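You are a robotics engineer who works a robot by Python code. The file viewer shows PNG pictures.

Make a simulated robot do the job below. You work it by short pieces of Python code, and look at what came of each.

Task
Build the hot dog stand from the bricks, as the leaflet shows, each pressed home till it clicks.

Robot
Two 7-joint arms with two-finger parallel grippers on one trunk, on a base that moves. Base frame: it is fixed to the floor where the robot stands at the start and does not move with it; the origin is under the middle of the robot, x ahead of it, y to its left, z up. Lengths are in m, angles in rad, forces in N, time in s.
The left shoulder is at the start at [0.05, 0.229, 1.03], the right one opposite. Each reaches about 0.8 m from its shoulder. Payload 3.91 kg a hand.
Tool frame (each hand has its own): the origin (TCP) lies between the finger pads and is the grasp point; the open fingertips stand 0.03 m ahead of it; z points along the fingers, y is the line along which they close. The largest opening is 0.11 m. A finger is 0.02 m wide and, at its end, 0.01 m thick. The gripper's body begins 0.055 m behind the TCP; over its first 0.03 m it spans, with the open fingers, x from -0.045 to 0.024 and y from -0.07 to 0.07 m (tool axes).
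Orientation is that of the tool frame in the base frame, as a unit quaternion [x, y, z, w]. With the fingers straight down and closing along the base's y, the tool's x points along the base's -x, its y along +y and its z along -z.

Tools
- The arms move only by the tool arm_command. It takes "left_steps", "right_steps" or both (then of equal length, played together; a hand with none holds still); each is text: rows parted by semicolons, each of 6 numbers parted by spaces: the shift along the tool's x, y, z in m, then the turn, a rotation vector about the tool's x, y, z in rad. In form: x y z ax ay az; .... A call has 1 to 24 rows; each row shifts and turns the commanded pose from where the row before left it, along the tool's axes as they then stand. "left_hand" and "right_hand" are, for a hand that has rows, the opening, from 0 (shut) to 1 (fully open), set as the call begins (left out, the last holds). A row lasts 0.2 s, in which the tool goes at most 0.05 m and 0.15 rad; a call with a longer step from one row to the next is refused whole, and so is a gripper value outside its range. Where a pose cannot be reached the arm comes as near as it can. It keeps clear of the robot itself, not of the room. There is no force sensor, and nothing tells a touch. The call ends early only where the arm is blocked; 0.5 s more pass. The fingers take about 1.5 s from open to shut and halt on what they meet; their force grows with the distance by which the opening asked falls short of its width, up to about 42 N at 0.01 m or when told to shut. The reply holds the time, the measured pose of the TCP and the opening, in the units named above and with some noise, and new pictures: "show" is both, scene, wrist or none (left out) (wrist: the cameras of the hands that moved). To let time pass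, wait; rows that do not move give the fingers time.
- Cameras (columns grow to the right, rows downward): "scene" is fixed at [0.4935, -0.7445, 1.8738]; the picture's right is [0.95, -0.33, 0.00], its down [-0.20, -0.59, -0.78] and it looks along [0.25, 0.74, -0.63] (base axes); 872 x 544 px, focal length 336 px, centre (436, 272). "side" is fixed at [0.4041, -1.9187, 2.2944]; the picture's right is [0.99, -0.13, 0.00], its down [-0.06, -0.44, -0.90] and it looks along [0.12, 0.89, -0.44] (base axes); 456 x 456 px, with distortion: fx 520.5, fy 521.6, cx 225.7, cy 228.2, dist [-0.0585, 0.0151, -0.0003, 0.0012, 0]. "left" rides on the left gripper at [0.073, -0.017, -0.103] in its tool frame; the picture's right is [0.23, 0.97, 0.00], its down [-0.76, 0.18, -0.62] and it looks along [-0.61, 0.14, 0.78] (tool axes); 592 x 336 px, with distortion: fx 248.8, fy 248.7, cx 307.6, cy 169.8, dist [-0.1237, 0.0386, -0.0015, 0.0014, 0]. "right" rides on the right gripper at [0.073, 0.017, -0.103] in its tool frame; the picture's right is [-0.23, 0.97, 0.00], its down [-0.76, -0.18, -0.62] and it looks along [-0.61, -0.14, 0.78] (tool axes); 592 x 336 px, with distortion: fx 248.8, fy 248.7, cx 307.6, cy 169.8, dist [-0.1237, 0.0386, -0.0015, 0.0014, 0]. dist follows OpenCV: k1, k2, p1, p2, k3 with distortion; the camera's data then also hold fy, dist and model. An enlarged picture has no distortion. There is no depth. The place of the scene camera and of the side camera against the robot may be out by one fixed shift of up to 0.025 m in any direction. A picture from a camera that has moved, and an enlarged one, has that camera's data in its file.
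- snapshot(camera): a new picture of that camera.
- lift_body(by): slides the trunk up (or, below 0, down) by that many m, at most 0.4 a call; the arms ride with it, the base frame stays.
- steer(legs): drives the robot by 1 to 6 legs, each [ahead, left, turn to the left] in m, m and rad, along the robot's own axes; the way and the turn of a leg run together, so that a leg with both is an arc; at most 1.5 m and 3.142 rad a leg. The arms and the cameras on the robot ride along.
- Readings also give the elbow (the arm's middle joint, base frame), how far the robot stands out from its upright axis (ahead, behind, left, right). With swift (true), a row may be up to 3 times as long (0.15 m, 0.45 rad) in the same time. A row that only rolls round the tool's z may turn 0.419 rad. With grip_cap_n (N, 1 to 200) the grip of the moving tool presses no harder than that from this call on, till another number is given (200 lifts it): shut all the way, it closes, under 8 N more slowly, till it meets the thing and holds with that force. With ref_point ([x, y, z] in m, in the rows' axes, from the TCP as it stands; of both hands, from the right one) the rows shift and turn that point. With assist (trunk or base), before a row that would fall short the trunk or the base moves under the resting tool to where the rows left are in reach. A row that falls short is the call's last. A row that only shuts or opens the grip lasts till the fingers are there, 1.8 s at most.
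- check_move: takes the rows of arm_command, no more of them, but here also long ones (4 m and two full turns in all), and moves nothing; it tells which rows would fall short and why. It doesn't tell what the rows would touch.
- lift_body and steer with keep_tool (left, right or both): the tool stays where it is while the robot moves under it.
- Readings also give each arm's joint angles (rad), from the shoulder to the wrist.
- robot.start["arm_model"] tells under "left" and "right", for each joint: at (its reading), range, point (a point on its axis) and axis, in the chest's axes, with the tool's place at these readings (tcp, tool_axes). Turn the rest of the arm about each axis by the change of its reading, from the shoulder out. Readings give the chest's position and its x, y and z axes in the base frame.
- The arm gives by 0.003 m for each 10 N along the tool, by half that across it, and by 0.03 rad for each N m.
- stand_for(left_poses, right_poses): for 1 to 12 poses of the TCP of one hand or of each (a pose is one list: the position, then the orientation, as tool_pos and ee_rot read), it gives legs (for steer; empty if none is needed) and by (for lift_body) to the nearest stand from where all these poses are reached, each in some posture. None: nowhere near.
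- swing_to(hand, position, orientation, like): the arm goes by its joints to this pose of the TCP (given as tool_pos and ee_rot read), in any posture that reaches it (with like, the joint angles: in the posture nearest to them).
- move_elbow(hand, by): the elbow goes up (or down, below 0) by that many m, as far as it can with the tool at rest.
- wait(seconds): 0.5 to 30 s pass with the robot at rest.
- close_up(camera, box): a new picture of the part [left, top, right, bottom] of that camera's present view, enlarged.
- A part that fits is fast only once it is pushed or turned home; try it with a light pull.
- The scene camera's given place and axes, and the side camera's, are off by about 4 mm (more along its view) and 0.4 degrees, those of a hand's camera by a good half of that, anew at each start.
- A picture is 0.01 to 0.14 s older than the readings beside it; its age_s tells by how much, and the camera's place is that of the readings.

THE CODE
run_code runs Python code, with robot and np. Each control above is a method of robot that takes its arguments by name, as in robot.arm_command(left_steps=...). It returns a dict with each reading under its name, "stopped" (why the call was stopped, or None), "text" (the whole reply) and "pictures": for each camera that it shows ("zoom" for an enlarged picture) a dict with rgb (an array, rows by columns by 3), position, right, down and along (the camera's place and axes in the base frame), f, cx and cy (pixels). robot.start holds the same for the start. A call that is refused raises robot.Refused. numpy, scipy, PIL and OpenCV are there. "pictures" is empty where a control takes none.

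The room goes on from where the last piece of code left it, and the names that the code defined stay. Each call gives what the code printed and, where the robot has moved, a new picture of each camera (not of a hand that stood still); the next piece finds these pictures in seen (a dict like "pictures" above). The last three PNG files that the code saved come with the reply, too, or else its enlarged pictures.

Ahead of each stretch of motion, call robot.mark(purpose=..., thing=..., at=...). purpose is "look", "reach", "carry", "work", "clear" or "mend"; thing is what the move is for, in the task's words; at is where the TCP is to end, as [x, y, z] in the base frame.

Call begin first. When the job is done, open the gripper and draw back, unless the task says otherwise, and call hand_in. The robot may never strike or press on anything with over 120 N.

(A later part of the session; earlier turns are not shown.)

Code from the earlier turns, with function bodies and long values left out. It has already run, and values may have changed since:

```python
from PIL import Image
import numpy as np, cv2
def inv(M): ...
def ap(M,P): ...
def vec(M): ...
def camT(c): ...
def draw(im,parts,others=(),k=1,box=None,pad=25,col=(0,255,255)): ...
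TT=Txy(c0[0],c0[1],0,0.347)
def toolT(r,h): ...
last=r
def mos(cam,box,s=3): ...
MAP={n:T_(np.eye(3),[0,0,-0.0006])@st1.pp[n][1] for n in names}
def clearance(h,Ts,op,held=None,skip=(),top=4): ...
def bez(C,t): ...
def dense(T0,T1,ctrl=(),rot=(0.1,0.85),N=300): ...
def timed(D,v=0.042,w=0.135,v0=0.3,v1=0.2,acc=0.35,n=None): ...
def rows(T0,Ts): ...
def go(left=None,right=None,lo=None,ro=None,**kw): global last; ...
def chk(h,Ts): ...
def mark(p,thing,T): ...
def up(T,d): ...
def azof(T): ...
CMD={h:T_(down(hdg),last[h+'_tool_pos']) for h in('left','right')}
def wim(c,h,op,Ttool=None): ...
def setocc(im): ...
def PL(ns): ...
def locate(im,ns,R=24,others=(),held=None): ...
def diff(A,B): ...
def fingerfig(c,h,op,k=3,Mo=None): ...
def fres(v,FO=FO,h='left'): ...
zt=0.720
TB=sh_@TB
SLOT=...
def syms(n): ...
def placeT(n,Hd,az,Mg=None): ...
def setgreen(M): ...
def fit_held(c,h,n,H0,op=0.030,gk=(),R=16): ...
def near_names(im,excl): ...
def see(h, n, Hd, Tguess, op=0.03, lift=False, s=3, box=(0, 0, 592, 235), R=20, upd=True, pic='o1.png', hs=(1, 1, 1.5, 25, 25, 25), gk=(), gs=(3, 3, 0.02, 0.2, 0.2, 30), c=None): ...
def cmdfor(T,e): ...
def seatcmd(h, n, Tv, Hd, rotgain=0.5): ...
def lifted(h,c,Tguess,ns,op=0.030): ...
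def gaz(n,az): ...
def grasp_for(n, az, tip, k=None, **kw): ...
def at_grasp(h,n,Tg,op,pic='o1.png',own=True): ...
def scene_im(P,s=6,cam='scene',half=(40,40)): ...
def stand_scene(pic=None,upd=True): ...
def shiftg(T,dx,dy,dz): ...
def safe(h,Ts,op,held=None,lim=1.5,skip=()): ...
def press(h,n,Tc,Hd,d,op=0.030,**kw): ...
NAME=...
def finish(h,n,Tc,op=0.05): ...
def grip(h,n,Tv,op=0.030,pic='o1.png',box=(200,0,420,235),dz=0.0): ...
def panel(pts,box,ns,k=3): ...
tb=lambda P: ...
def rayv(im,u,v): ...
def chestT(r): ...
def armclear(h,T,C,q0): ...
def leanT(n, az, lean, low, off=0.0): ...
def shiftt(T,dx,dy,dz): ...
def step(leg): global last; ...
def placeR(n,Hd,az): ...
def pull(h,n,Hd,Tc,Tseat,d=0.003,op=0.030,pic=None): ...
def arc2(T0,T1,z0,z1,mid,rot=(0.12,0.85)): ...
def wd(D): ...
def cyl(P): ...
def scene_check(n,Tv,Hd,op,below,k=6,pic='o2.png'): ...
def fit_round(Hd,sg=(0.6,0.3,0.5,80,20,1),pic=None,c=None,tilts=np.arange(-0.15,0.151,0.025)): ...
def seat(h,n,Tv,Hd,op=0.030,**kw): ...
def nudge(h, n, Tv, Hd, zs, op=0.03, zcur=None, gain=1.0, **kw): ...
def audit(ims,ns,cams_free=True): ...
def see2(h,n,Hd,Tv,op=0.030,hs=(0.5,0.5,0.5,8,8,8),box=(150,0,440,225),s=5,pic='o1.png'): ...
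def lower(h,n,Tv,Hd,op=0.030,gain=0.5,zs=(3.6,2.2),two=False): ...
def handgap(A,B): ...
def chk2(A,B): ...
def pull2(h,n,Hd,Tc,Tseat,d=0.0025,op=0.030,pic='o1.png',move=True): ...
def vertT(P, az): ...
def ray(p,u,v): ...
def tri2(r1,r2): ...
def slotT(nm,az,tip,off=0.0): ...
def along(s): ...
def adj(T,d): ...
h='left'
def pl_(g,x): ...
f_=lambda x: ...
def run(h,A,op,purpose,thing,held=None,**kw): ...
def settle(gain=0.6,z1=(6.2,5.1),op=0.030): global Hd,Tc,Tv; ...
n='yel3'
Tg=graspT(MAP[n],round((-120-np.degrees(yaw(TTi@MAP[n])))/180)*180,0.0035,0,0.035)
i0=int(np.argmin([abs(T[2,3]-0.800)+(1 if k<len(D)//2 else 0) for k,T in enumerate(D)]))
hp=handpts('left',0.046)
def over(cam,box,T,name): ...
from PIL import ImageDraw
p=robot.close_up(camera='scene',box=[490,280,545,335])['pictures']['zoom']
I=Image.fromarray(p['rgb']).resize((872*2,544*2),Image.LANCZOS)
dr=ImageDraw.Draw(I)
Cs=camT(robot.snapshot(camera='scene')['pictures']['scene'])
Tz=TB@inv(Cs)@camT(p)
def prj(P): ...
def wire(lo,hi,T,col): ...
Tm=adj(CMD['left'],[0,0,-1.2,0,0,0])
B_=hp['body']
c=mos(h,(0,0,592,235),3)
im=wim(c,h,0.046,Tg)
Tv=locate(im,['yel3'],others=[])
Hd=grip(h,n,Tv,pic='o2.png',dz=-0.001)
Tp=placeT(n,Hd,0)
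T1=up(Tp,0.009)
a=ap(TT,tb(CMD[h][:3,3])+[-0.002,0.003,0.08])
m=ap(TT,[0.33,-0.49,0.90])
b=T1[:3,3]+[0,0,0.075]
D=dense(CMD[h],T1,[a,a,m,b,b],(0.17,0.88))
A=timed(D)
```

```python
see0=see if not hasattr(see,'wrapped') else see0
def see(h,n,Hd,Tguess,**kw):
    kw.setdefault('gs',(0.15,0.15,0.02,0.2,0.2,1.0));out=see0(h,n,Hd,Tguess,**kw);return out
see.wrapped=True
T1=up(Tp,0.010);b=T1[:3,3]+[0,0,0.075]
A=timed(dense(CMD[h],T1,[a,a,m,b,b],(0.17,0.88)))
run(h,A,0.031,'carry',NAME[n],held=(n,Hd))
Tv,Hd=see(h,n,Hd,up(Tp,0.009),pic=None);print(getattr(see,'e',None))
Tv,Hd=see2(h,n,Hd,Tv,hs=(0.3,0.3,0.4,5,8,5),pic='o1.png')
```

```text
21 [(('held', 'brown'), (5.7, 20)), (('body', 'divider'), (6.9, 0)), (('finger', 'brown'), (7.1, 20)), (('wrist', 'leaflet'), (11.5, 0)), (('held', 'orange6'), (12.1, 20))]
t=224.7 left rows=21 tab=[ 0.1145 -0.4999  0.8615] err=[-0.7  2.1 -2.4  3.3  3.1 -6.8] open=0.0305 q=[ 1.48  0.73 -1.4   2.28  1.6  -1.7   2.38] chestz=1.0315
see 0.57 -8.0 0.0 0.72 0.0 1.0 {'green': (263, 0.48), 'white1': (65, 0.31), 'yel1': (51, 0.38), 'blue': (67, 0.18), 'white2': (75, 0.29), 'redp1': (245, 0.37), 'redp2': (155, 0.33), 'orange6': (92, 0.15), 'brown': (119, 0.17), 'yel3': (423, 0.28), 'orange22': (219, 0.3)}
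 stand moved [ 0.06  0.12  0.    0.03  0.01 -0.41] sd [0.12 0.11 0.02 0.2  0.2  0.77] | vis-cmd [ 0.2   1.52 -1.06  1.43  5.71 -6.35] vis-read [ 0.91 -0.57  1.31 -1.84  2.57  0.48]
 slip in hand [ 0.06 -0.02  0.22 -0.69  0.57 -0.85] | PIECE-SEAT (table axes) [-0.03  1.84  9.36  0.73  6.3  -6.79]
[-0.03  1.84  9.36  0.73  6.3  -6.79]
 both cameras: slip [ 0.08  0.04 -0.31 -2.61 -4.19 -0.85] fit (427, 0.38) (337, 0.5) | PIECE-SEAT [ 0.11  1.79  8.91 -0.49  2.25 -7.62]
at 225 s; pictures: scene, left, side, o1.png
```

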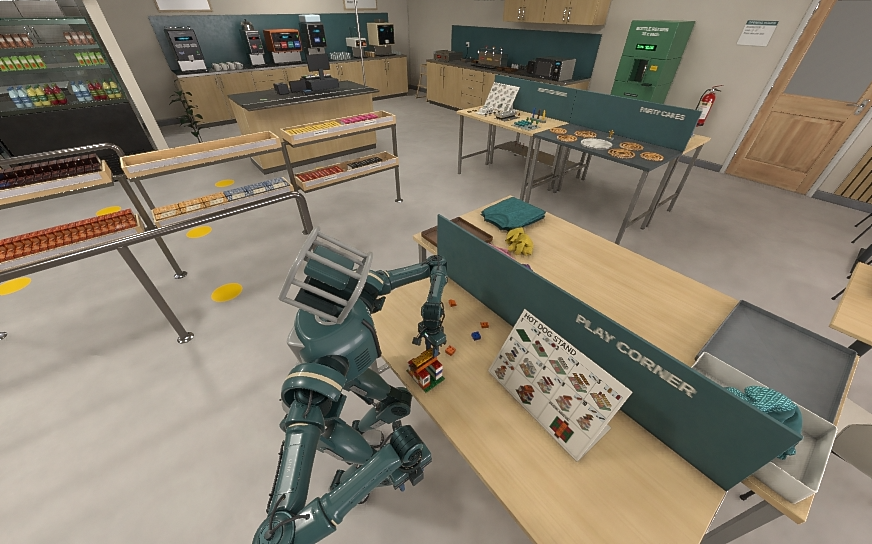

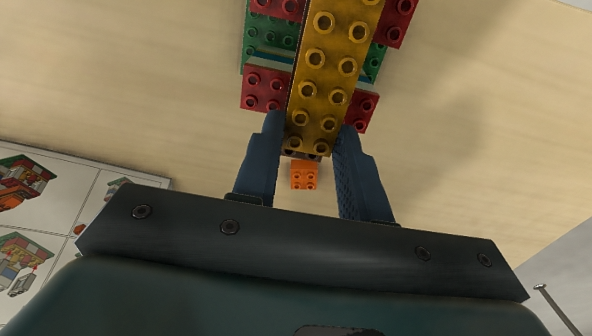

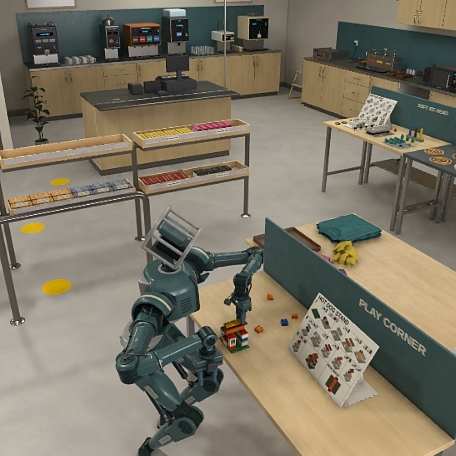

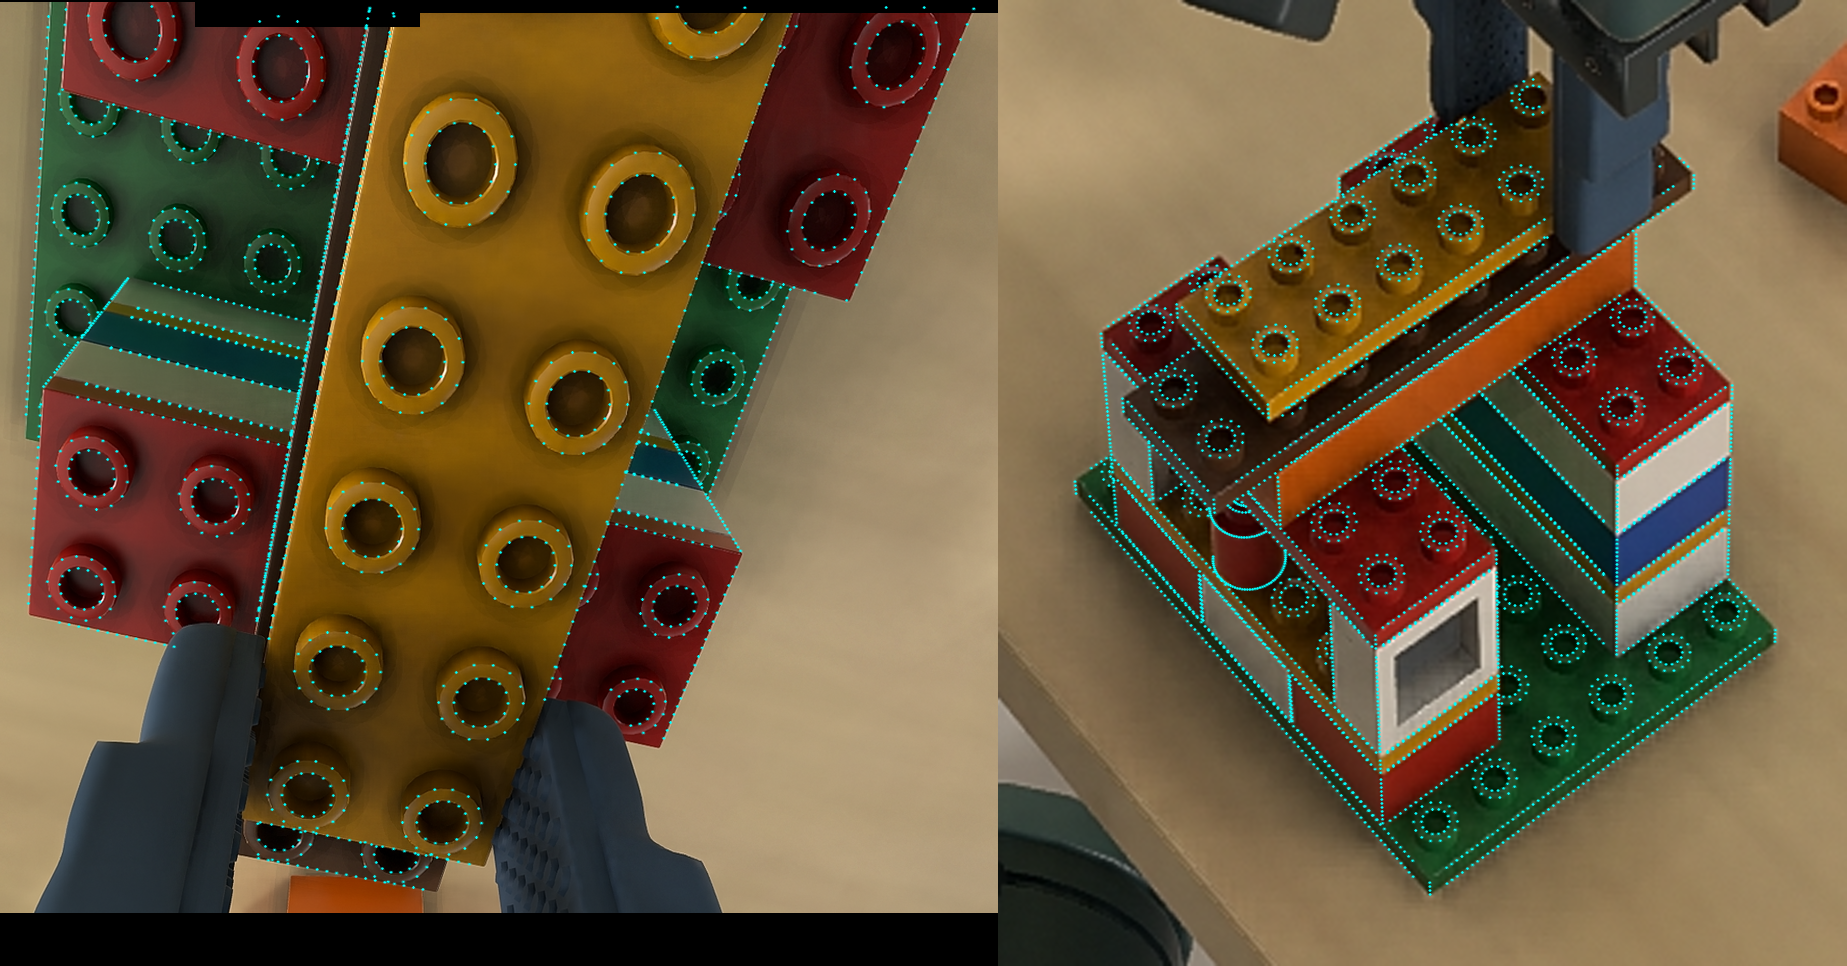

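```python
mark('work',NAME[n],Tp)
Tc,Tv,Hd=nudge(h,n,Tv,Hd,[7.2,5.6,4.7],gain=0.6,pic=None)
Tv,Hd=see2(h,n,Hd,Tv,hs=(0.3,0.3,0.3,5,5,5),pic='o1.png')
```

```text
t=225.6 left rows=3 tab=[ 0.1131 -0.5022  0.8594] err=[-2.   0.7 -0.3  2.9  1.2 -3.2] open=0.0305 q=[ 1.48  0.73 -1.41  2.28  1.58 -1.69  2.39] chestz=1.0315
see 0.63 0.0 0.0 0.71 -1.0 0.0 {'green': (253, 0.51), 'white1': (68, 0.48), 'yel1': (57, 0.37), 'blue': (72, 0.2), 'white2': (80, 0.38), 'redp1': (233, 0.39), 'redp2': (155, 0.36), 'orange6': (98, 0.47), 'brown': (138, 0.52), 'yel3': (341, 0.28), 'orange22': (214, 0.27)}
 stand moved [-0.04  0.11  0.    0.03  0.01  0.18] sd [0.12 0.11 0.02 0.2  0.2  0.77] | vis-cmd [ 0.16  1.2  -0.06 -1.58  5.93 -1.7 ] vis-read [ 2.15  0.48  0.19 -4.52  4.74  1.47]
 slip in hand [0.01 0.01 0.06 1.13 0.44 0.39] | PIECE-SEAT (table axes) [-0.16  0.18  5.91 -3.71  2.76  1.81]
 both cameras: slip [ 0.1   0.11 -0.38  1.1  -4.68 -0.96] fit (395, 0.42) (324, 0.49) | PIECE-SEAT [ 0.03  0.23  5.3  -0.88 -1.77  0.75]
at 226 s; pictures: scene, left, side, o1.png
```

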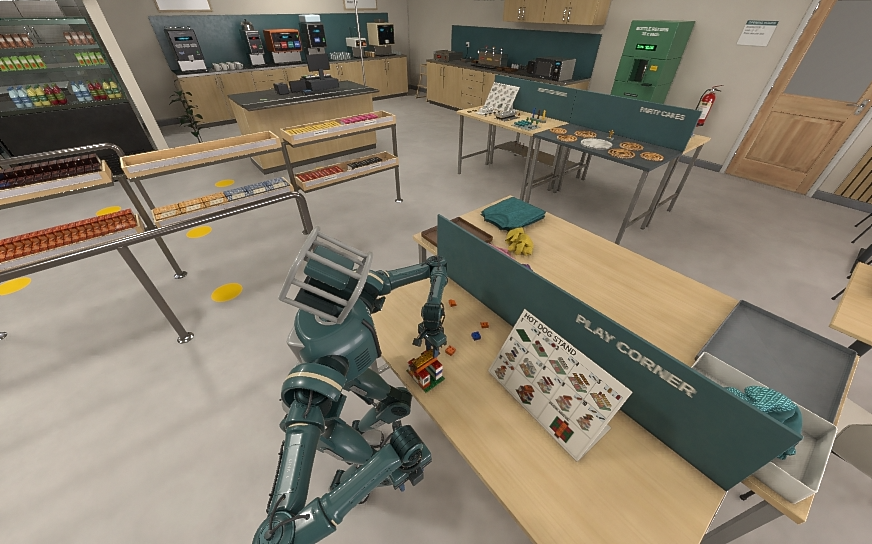

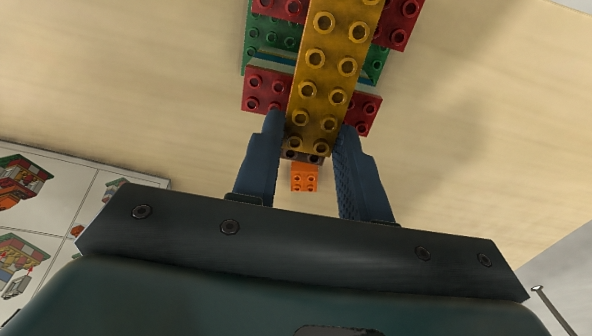

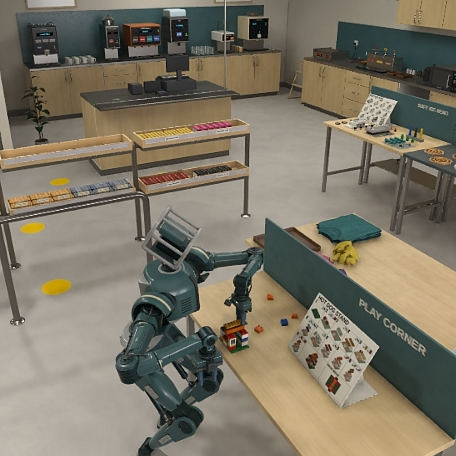

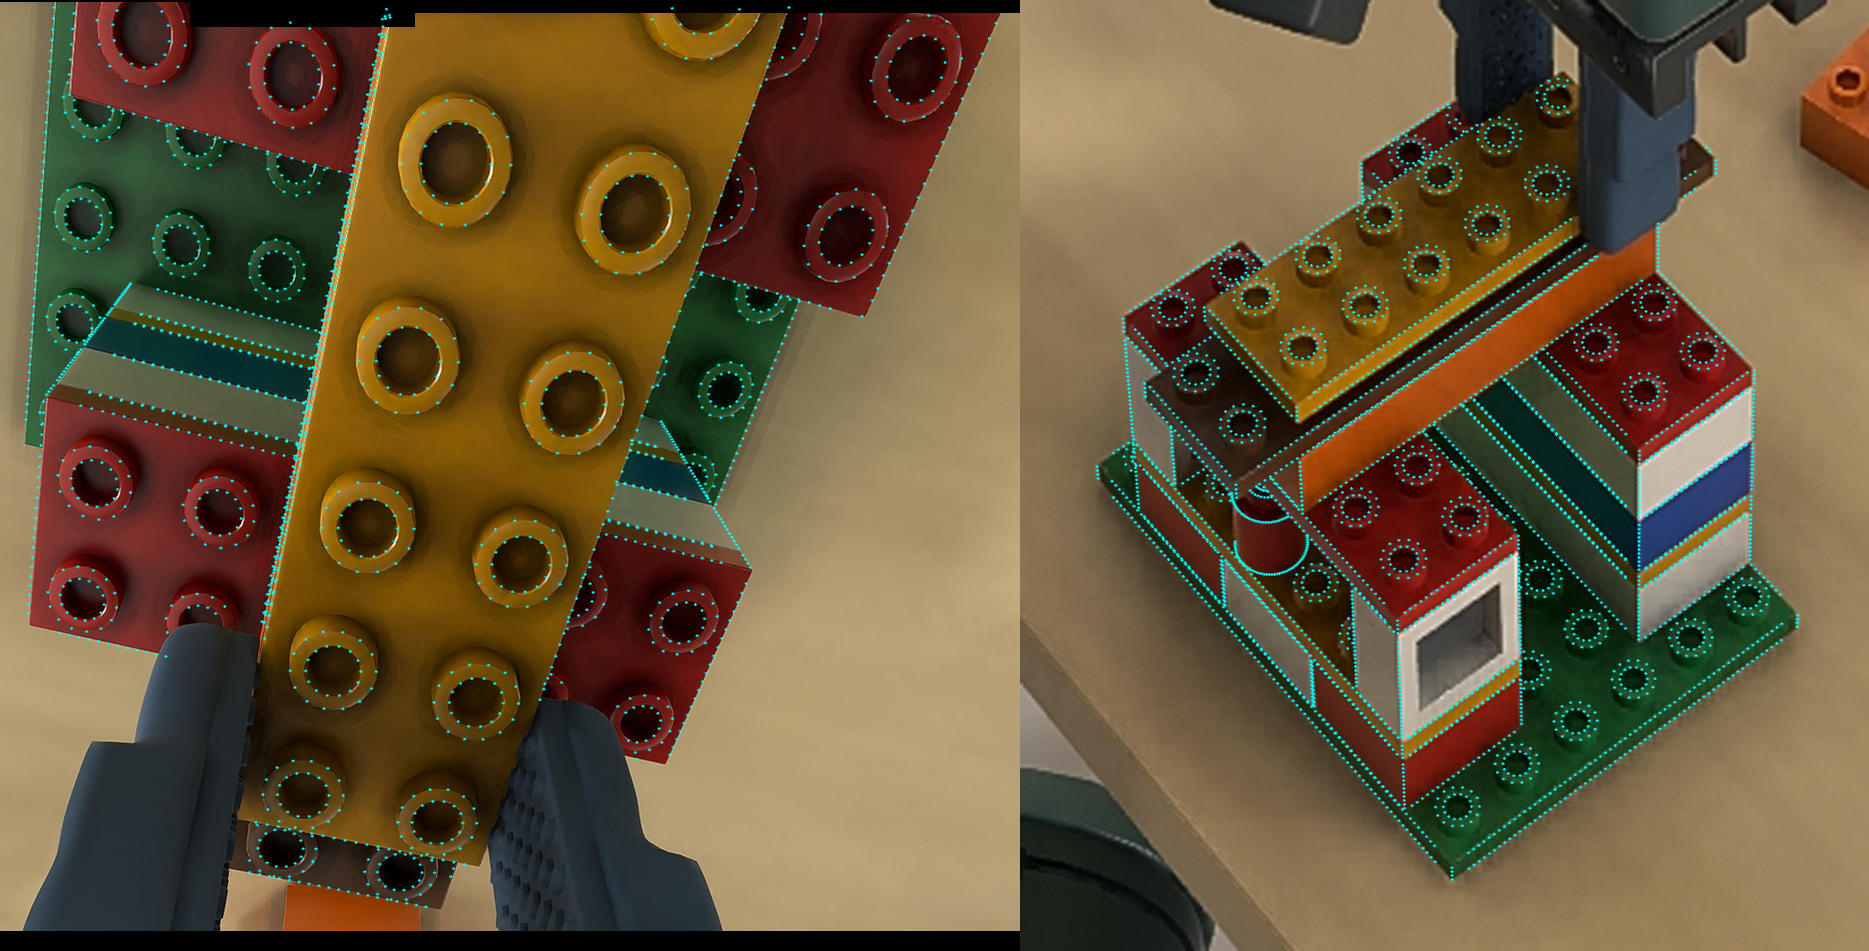

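```python
Tc,Tv,Hd=lower(h,n,Tv,Hd,gain=0.0,zs=(3.6,2.0),two=True)
Image.fromarray(robot.close_up(camera='scene',box=[395,335,465,395])['pictures']['zoom']['rgb']).save('o2.png')
r=robot.close_up(camera='side',box=[205,310,265,370]);Image.fromarray(r['pictures']['zoom']['rgb']).resize((900,900),Image.LANCZOS).save('o1.png')
```

```text
t=226.2 left rows=2 tab=[ 0.1143 -0.5028  0.8561] err=[-0.8  0.1 -0.3  3.3  3.2 -5.1] open=0.0305 q=[ 1.47  0.73 -1.41  2.28  1.58 -1.69  2.39] chestz=1.0316
see 0.63 0.0 0.0 0.69 -1.0 0.0 {'green': (228, 0.43), 'white1': (67, 0.43), 'yel1': (57, 0.41), 'blue': (72, 0.1), 'white2': (76, 0.32), 'redp1': (239, 0.38), 'redp2': (158, 0.38), 'orange6': (98, 0.33), 'brown': (144, 0.38), 'yel3': (354, 0.29), 'orange22': (209, 0.29)}
 stand moved [ 0.08  0.01  0.    0.01  0.01 -0.44] sd [0.12 0.11 0.02 0.2  0.2  0.77] | vis-cmd [ 0.31  1.25  1.07 -3.67  6.78 -4.26] vis-read [ 1.15  1.15  1.33 -6.93  3.63  0.89]
 slip in hand [-0.02 -0.06  0.18  0.86  1.47  0.87] | PIECE-SEAT (table axes) [ 0.04  0.37  3.57 -3.79  0.4  -0.39]
 both cameras: slip [ 0.02 -0.02 -0.03 -0.63 -0.81  0.24] fit (412, 0.43) (326, 0.4) | PIECE-SEAT [ 0.11  0.34  3.22 -2.97 -2.44 -0.83]
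at 226 s; pictures: scene, side, o2.png, o1.png
```

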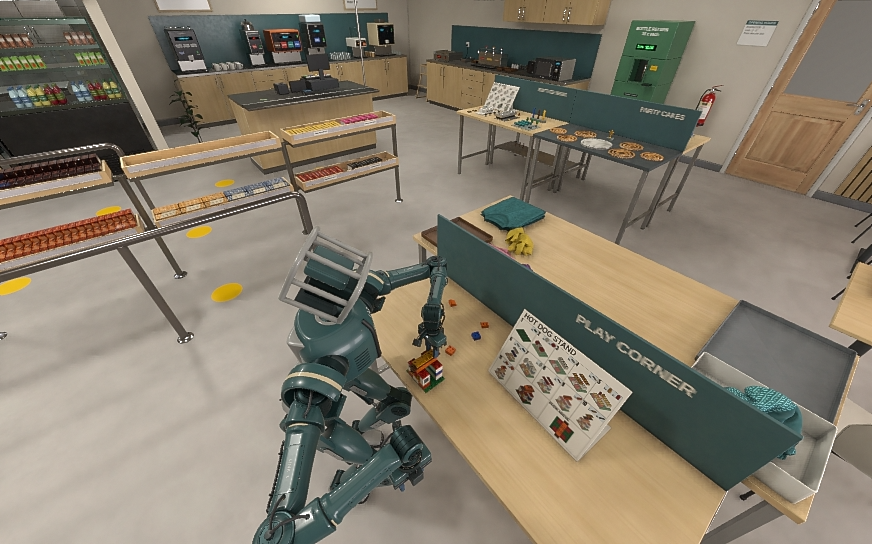

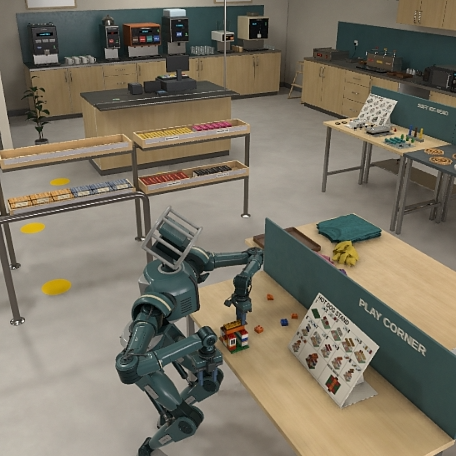

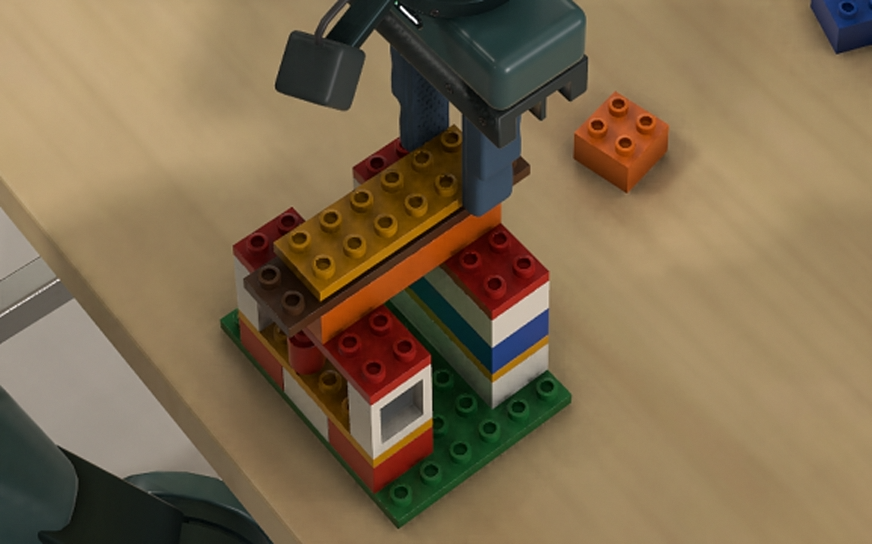

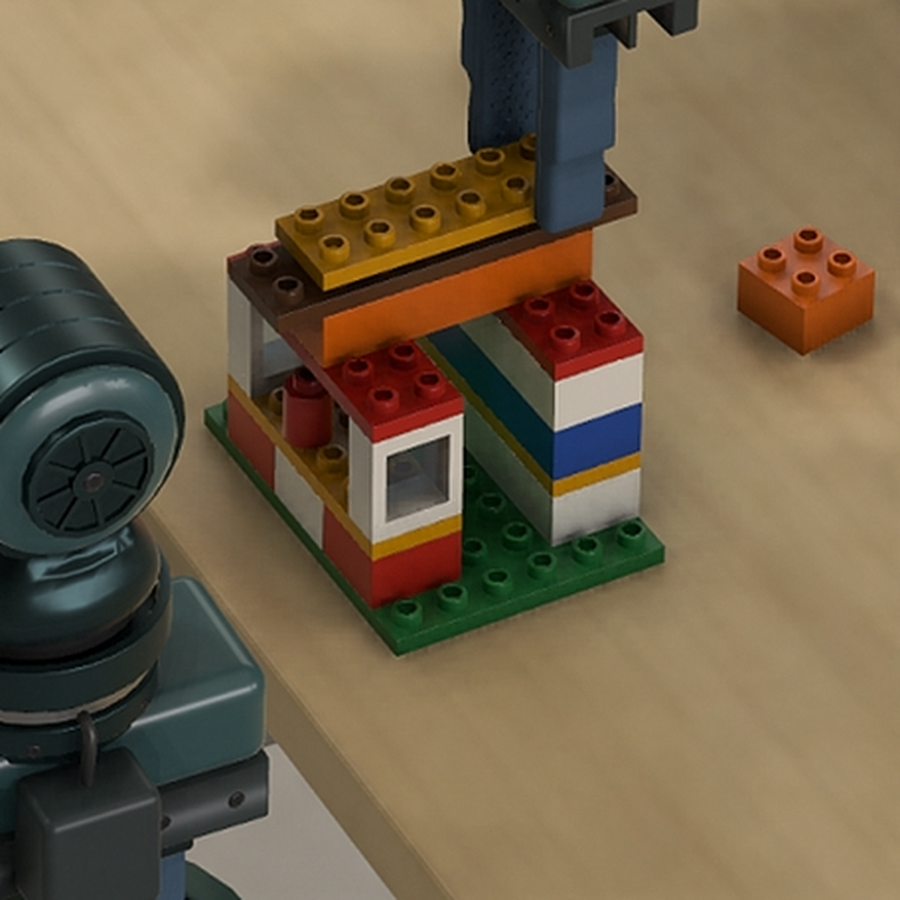

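```python
Mrest=Tv@Hd
Tn=shiftg(up(Tc,0.0032),0,0,0) if False else up(Tc,0.0032)
dxy=(MAP['green']@SLOT[n])[:3,3]-Tv[:3,3];dxy[2]=0;Tn=Tn.copy();Tn[:3,3]+=dxy;print(np.round(dxy,4))
mark('reach',NAME[n],Tn)
go(left=[up(Tc,0.0032)],lo=0.043)
assert last['left_opening']>0.039
A=timed(dense(CMD[h],Tn),v0=0.35,v1=0.25);print(len(A));go(left=A)
Tguess=Tv.copy();Tguess[:3,3]+=dxy;H0=inv(Tguess)@Mrest
Tv,Hn=see(h,n,H0,Tguess,op=0.043,hs=(2,2,2,15,15,15),pic='o1.png')
print('held',np.round(vec(Hn)*1e3,2))
```

```text
[-0.0337 -0.0134  0.    ]
t=227.0 left rows=1 tab=[ 0.1145 -0.5024  0.8563] err=[-0.7  0.6 -1.3  3.3  3.2 -5.1] open=0.0429 q=[ 1.47  0.73 -1.41  2.28  1.58 -1.69  2.39] chestz=1.0315
3
t=228.1 left rows=3 tab=[ 0.077  -0.503   0.8566] err=[-1.9  1.1 -1.   4.9  0.9 -5.1] open=0.0429 q=[ 1.48  0.62 -1.42  2.32  1.58 -1.69  2.53] chestz=1.0315
see 0.65 -2.0 -2.0 0.69 -2.0 -2.0 {'green': (263, 0.4), 'white22': (13, 0.31), 'redB': (54, 0.39), 'redA': (24, 0.37), 'white1': (70, 0.47), 'yel1': (58, 0.28), 'yel2': (67, 0.2), 'blue': (54, 0.22), 'white2': (34, 0.52), 'win1': (73, 0.15), 'win2': (66, 0.16), 'redp1': (54, 0.6), 'redp2': (317, 0.28), 'orange6': (142, 0.39), 'brown': (229, 0.43), 'yel3': (507, 0.28), 'orange22': (53, 0.62)}
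 stand moved [ 0.01  0.05  0.    0.01  0.   -0.13] sd [0.13 0.14 0.02 0.2  0.2  0.84] | vis-cmd [ 0.54  1.66  0.39 -2.64  6.78 -4.25] vis-read [ 2.44  0.58  1.35 -7.55  5.92  0.89]
 slip in hand [-0.19 -0.44 -0.29  3.02  5.28  2.16] | PIECE-SEAT (table axes) [ 0.06  0.42  3.57 -1.27  3.42  1.27]
held [  -0.16    0.09   31.97   -8.51 3136.97   -9.23]
at 228 s; pictures: scene, left, side, o1.png
```

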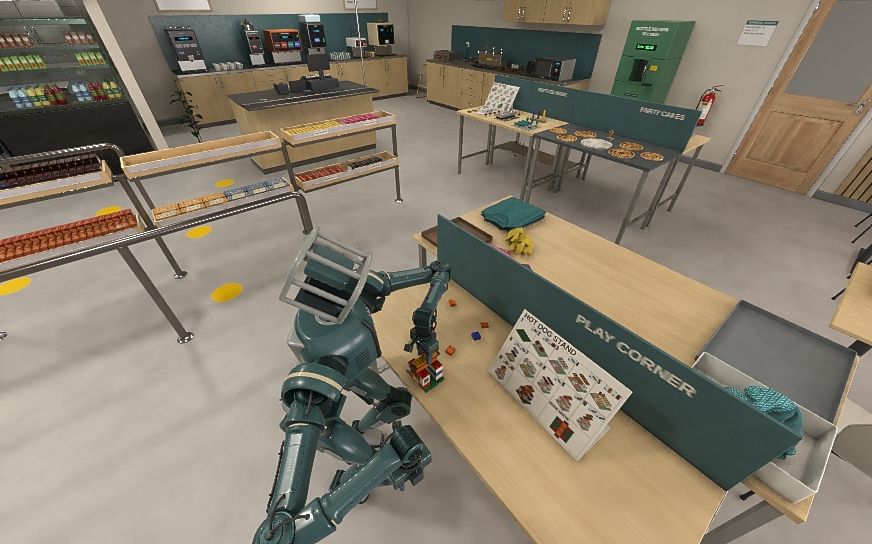

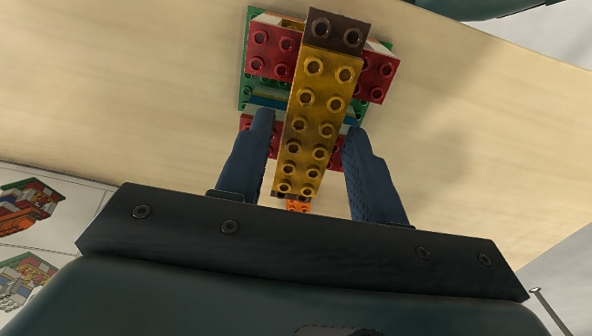

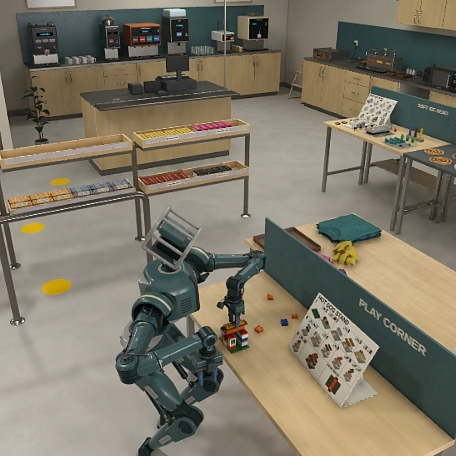

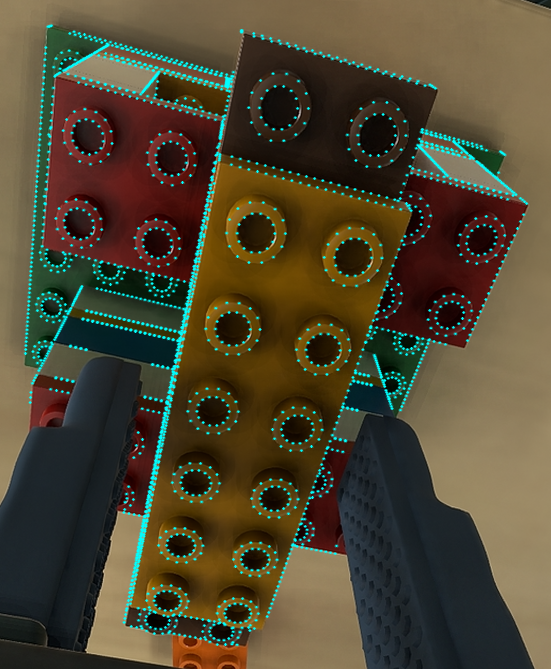

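```python
go(left=[up(CMD[h],-0.0007)],lo=0.0)
Tv,Hd=see(h,n,inv(up(Tv,-0.0007))@(Tv@Hn),up(Tv,-0.0007),hs=(1,1,1,10,10,10),pic=None);print('held',np.round(vec(Hd)*1e3,2))
Tp=MAP['green']@SLOT[n]@inv(Hd);Tc=up(CMD[h],-see.e[2]*1e-3)
if see.e[2]<3.9 and np.hypot(*see.e[:2])<0.55:
    mark('work',NAME[n],Tp);z_=Hd[2,3]
    Tv,Hd=press(h,n,Tc,Hd,0.015,pic=None)
    Tv,Hd=see2(h,n,Hd,Tv,hs=(0.4,0.4,0.4,8,8,8),pic='o2.png');slip=z_-Hd[2,3];print('slip',slip)
    if see.e[2]<0.35 and max(abs(see.e[3]),abs(see.e[4]))<9:
        Tc=up(Tc,-slip);Tseat=Tv.copy();e=pull2(h,n,Hd,Tc,Tseat,d=0.003);print(pull2.ok,pull2.rise)
```

```text
t=228.6 left rows=1 tab=[ 0.0771 -0.5031  0.8563] err=[-1.8  1.  -0.6  2.9  1.2 -5.1] open=0.0306 q=[ 1.48  0.62 -1.42  2.32  1.58 -1.69  2.53] chestz=1.0316
see 0.64 0.0 0.0 0.7 -2.0 -2.0 {'green': (266, 0.42), 'white22': (13, 0.17), 'redB': (54, 0.38), 'redA': (22, 0.28), 'white1': (68, 0.45), 'yel1': (57, 0.3), 'yel2': (67, 0.21), 'blue': (56, 0.2), 'white2': (41, 0.31), 'win1': (73, 0.11), 'win2': (67, 0.17), 'redp1': (60, 0.42), 'redp2': (324, 0.29), 'orange6': (73, 0.33), 'brown': (173, 0.53), 'yel3': (427, 0.23), 'orange22': (47, 0.52)}
 stand moved [ 0.03  0.04  0.    0.01  0.   -0.2 ] sd [0.13 0.14 0.02 0.2  0.2  0.84] | vis-cmd [ 0.62  1.76  0.72 -2.35  6.78 -5.72] vis-read [ 2.46  0.8   1.28 -5.28  5.6  -0.59]
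 slip in hand [-0.08 -0.27 -0.31 -3.97 -0.38  0.61] | PIECE-SEAT (table axes) [ 0.02  0.28  3.59 -4.94  2.98  0.62]
held [  -0.08   -0.18   31.59   -7.58 3136.61   -2.99]
t=230.1 left rows=6 tab=[ 0.0778 -0.5036  0.8531] err=[-1.2  0.5 14.8 -1.6 -2.1 -7.1] open=0.0308 q=[ 1.46  0.62 -1.43  2.32  1.56 -1.69  2.53] chestz=1.0323
see 0.59 2.0 4.0 0.62 1.0 10.0 {'green': (251, 0.4), 'white22': (13, 0.11), 'redB': (54, 0.43), 'redA': (25, 0.34), 'white1': (67, 0.29), 'yel1': (57, 0.37), 'yel2': (63, 0.21), 'blue': (57, 0.3), 'white2': (42, 0.3), 'win1': (73, 0.12), 'win2': (65, 0.16), 'redp1': (55, 0.7), 'redp2': (325, 0.3), 'orange6': (70, 0.2), 'brown': (192, 0.35), 'yel3': (417, 0.26), 'orange22': (33, 0.2)}
 stand moved [ 0.03  0.02  0.    0.    0.01 -0.06] sd [0.13 0.14 0.02 0.2  0.2  0.85] | vis-cmd [ 0.36  1.68 14.38 -6.28  2.92 -7.77] vis-read [ 1.51  1.18 -0.46 -4.61  5.06 -0.69]
 slip in hand [ 0.43  0.07  3.59 -1.07 -2.91  1.76] | PIECE-SEAT (table axes) [ 0.29  0.21  2.26 -9.93 -3.78  0.41]
 both cameras: slip [-0.2  -0.08  0.28 -2.63  3.8   0.24] fit (449, 0.39) (216, 0.45) | PIECE-SEAT [  0.1    0.09   2.53 -12.23  -0.27   0.43]
slip 0.003878405787390897
at 230 s; pictures: scene, left, side, o2.png
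```

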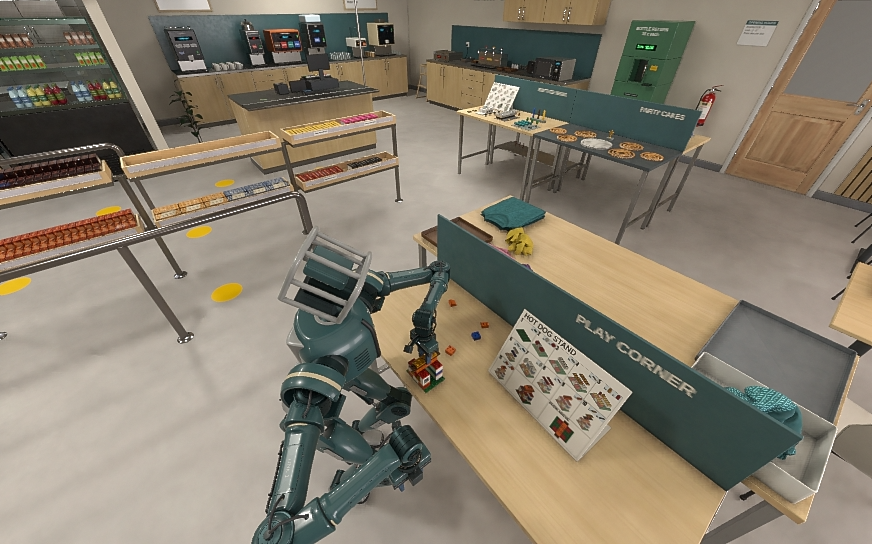

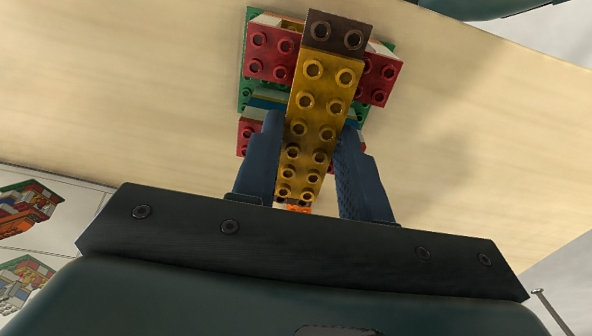

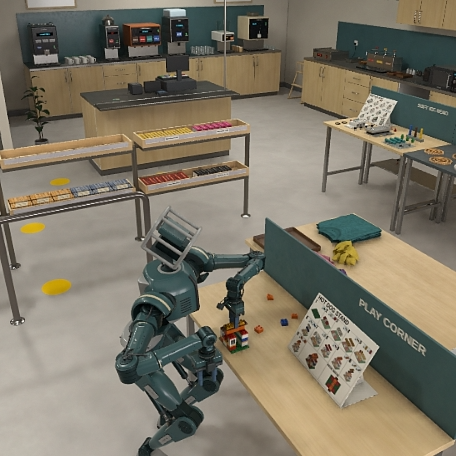

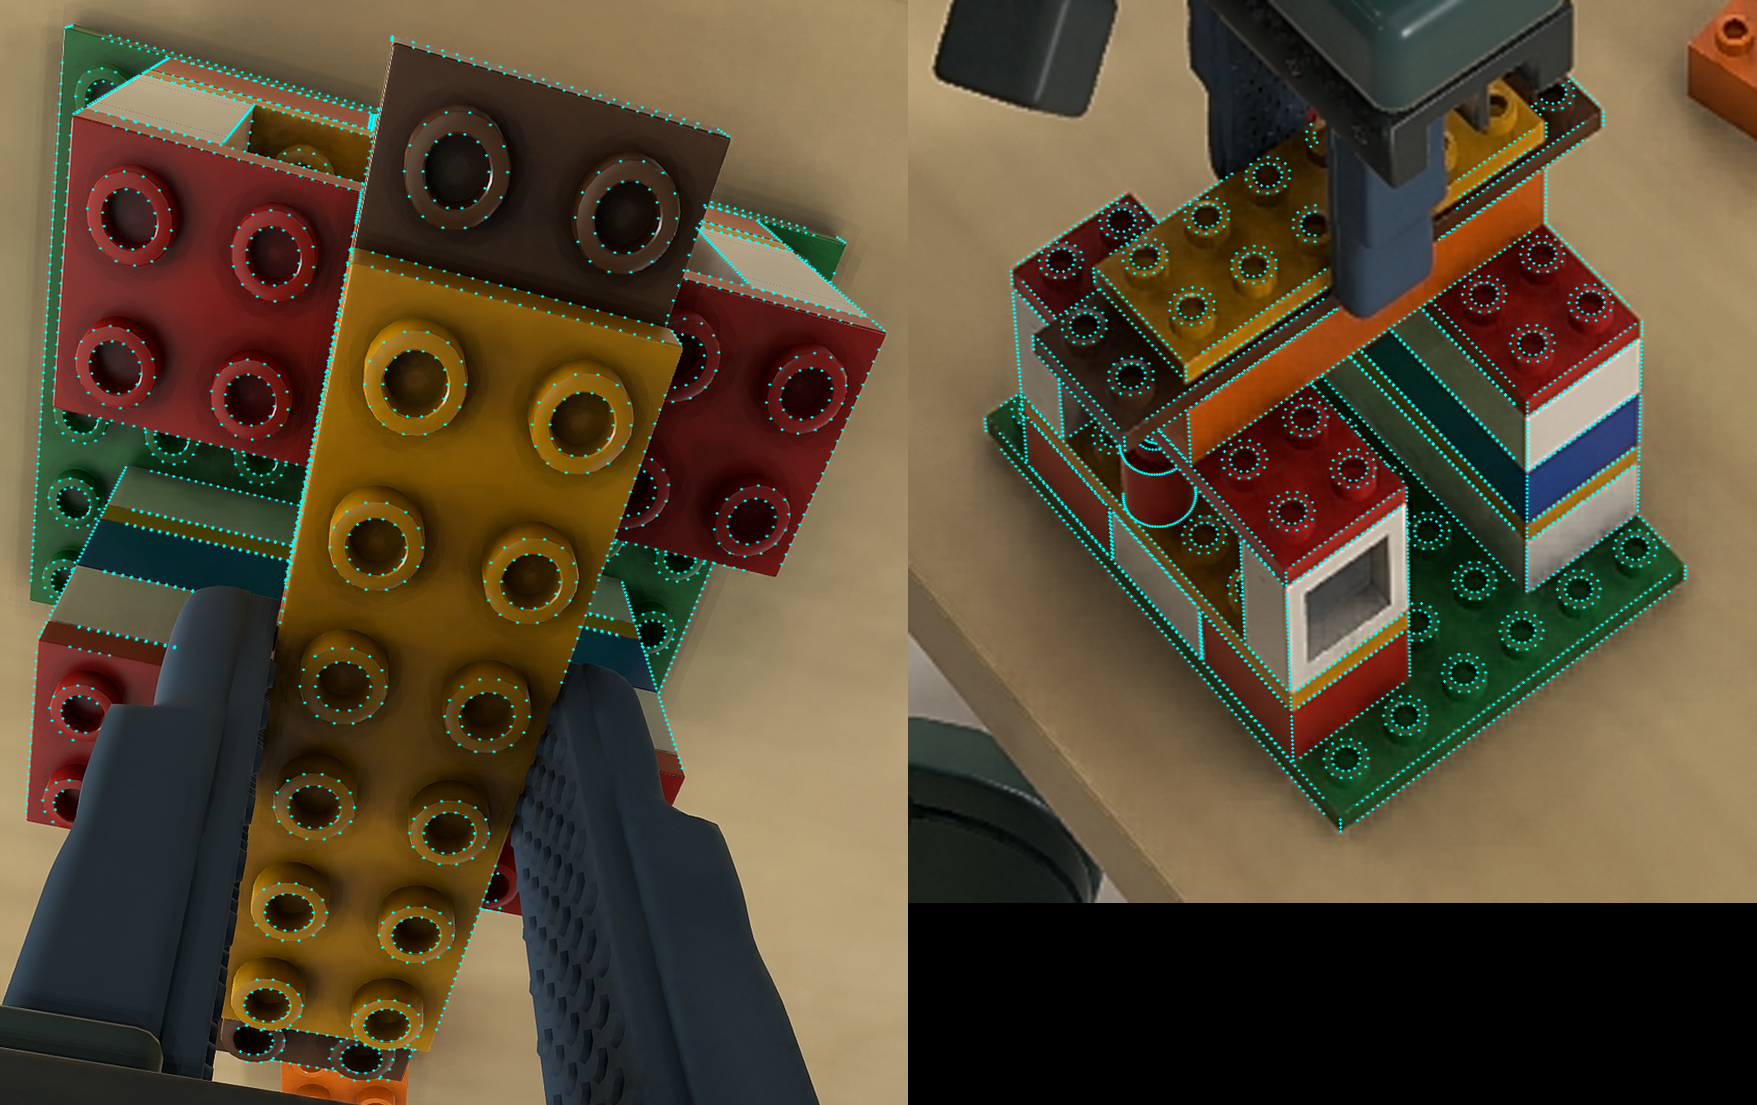

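```python
zs=(MAP['green']@SLOT[n])[2,3];tipz=Tv[2,3]-0.03-zs;print('tip over brown',tipz*1e3)
Tneu=up(CMD[h],0.0137)   # unloaded command at the present height
Ttop=up(Tneu,0.0168-tipz)
mark('mend',NAME[n],Ttop)
go(left=[up(Tneu,-0.008),up(Tneu,-0.003),Tneu])
go(left=[Tneu],lo=0.039);assert last['left_opening']>0.036
go(left=[up(Tneu,0.009),Ttop])
go(left=[Ttop],lo=0.006)
Mrest=up(MAP['green']@SLOT[n],0.0024);Tguess=up(Tv,0.0168-tipz)
Tv,Hn=see(h,n,inv(Tguess)@Mrest,Tguess,op=0.006,hs=(2,2,2,15,15,15),pic='o1.png')
print('plate in tool',np.round(vec(Hn)*1e3,2),'tip over brown',(Tv[2,3]-0.03-zs)*1e3)
r=robot.close_up(camera='side',box=[205,310,265,370]);Image.fromarray(r['pictures']['zoom']['rgb']).resize((900,900),Image.LANCZOS).save('o2.png')
```

```text
tip over brown 0.2390591333931713
t=231.0 left rows=3 tab=[ 0.0779 -0.5036  0.8532] err=[-1.1  0.5  1.2  2.3 -2.8 -7.1] open=0.0307 q=[ 1.46  0.62 -1.43  2.32  1.56 -1.69  2.53] chestz=1.0317
t=231.6 left rows=1 tab=[ 0.0779 -0.5035  0.8535] err=[-1.   0.6  1.5  0.7 -0.5 -5.1] open=0.0387 q=[ 1.46  0.62 -1.42  2.32  1.56 -1.69  2.53] chestz=1.0321
t=232.4 left rows=2 tab=[ 0.0776 -0.5043  0.8686] err=[-1.3 -0.2  0.1  0.7 -0.5 -5.1] open=0.0387 q=[ 1.49  0.62 -1.39  2.32  1.61 -1.71  2.54] chestz=1.0321
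t=233.2 left rows=1 tab=[ 0.0776 -0.5043  0.8688] err=[-1.3 -0.2  0.3  0.7 -0.5 -5.1] open=0.0054 q=[ 1.49  0.62 -1.39  2.32  1.61 -1.71  2.54] chestz=1.0321
see 0.64 -2.0 0.0 0.72 -2.0 0.0 {'green': (307, 0.37), 'white22': (13, 0.17), 'redB': (54, 0.31), 'redA': (22, 0.22), 'white1': (69, 0.38), 'yel1': (61, 0.46), 'yel2': (66, 0.18), 'blue': (80, 0.26), 'white2': (84, 0.32), 'win1': (73, 0.17), 'win2': (72, 0.16), 'redp1': (228, 0.31), 'redp2': (328, 0.35), 'orange6': (104, 0.18), 'brown': (176, 0.27), 'yel3': (268, 0.31)}
 stand moved [-0.   -0.   -0.    0.   -0.   -0.01] sd [0.15 0.15 0.02 0.2  0.2  0.99] | vis-cmd [ 0.51  1.9   0.84 -3.97  5.26 -7.93] vis-read [ 1.81  2.09  0.57 -4.61  5.74 -2.81]
 slip in hand [ -0.14  -0.43   0.89 -11.92  -1.12  -1.36] | PIECE-SEAT (table axes) [-0.11 -0.09  3.45 -9.96  1.31 -1.32]
plate in tool [  -0.09   -0.57   43.52   -7.28 3136.51    2.33] tip over brown 16.96638492632152
at 233 s; pictures: scene, left, side, o1.png, o2.png
```

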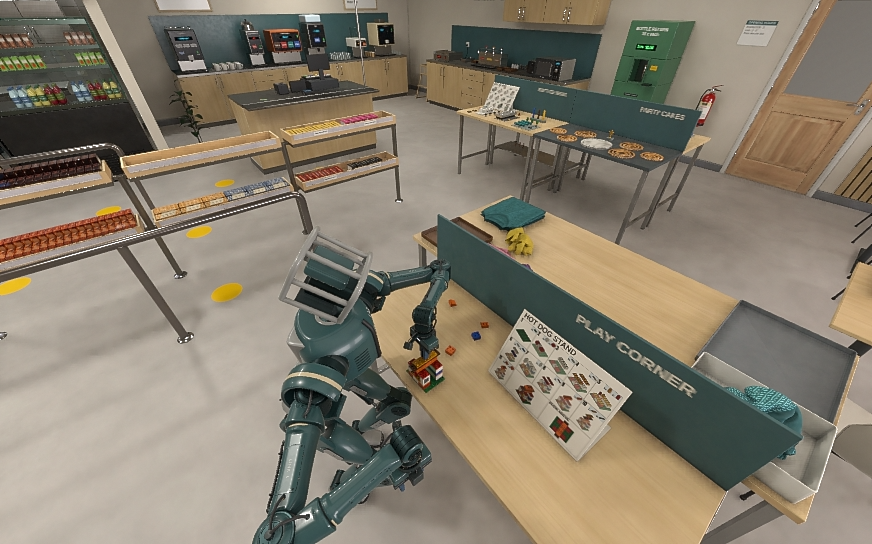

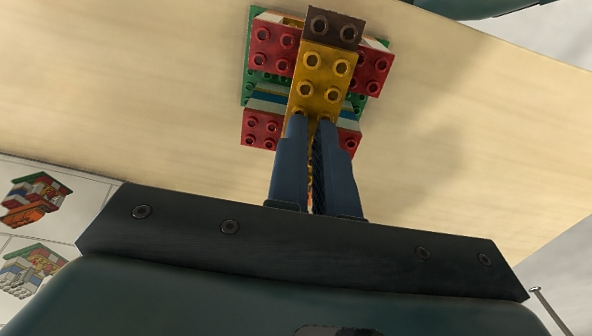

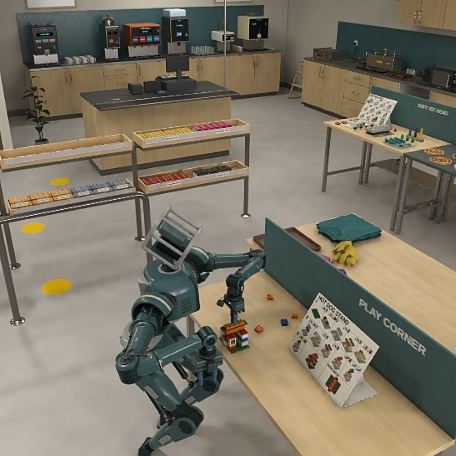

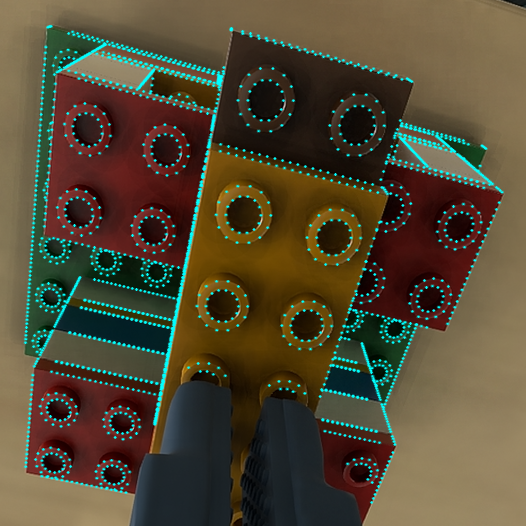

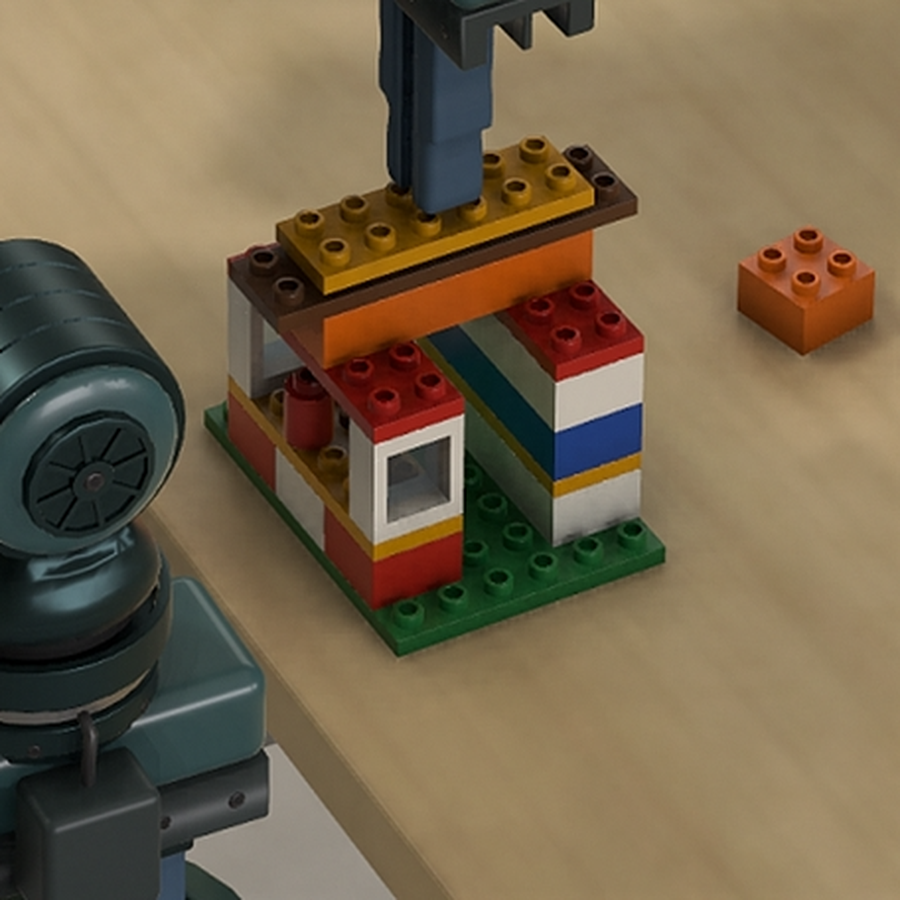

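```python
tipz=Tv[2,3]-0.03-zs
Th=shiftt(up(CMD[h],0.0107-tipz),0,-0.0004,0)   # command at which the tips just touch the home plate
mark('work',NAME[n],Th)
go(left=[up(Th,z*1e-3) for z in(3.6,0.5,-3,-6.5,-10,-13.3,-16.3)])
Tguess=up(Tv,0.0107-tipz+0.0005);Mrest=up(MAP['green']@SLOT[n],0.0005)
Tv2,Hn=see(h,n,inv(Tguess)@Mrest,Tguess,op=0.006,hs=(1,1,2,15,15,15),pic='o1.png')
print('plate in tool',np.round(vec(Hn)*1e3,2),'tip over brown',(Tv2[2,3]-0.03-zs)*1e3)
r=robot.close_up(camera='side',box=[205,310,265,370]);Image.fromarray(r['pictures']['zoom']['rgb']).resize((900,900),Image.LANCZOS).save('o2.png')
```

```text
t=234.8 left rows=7 tab=[ 0.0778 -0.5043  0.8633] err=[-1.1  0.1 17.3 -4.6 -7.7 -7.1] open=0.0054 q=[ 1.48  0.62 -1.4   2.32  1.58 -1.7   2.53] chestz=1.033
see 0.63 6.0 -4.0 0.71 6.0 -4.0 {'green': (292, 0.42), 'white22': (13, 0.07), 'redB': (54, 0.37), 'redA': (21, 0.22), 'white1': (71, 0.32), 'yel1': (61, 0.36), 'yel2': (63, 0.17), 'blue': (80, 0.25), 'white2': (85, 0.32), 'win1': (73, 0.16), 'win2': (72, 0.13), 'redp1': (223, 0.28), 'redp2': (330, 0.33), 'orange6': (103, 0.21), 'brown': (168, 0.28), 'yel3': (265, 0.32)}
 stand moved [ 0.01  0.    0.   -0.01  0.01  0.02] sd [0.15 0.15 0.02 0.2  0.2  0.99] | vis-cmd [ 1.27  1.65 17.47 -9.46  0.33 -7.64] vis-read [ 2.38  1.52  0.13 -4.85  8.06 -0.61]
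 slip in hand [-0.99  0.77  0.49 -5.66  1.88 -1.58] | PIECE-SEAT (table axes) [ -0.05  -0.1    0.82 -11.2   -3.12  -1.3 ]
plate in tool [   0.81    0.26   40.22   -7.66 3136.95   -4.38] tip over brown 11.033364872820695
at 235 s; pictures: scene, left, side, o1.png, o2.png
```

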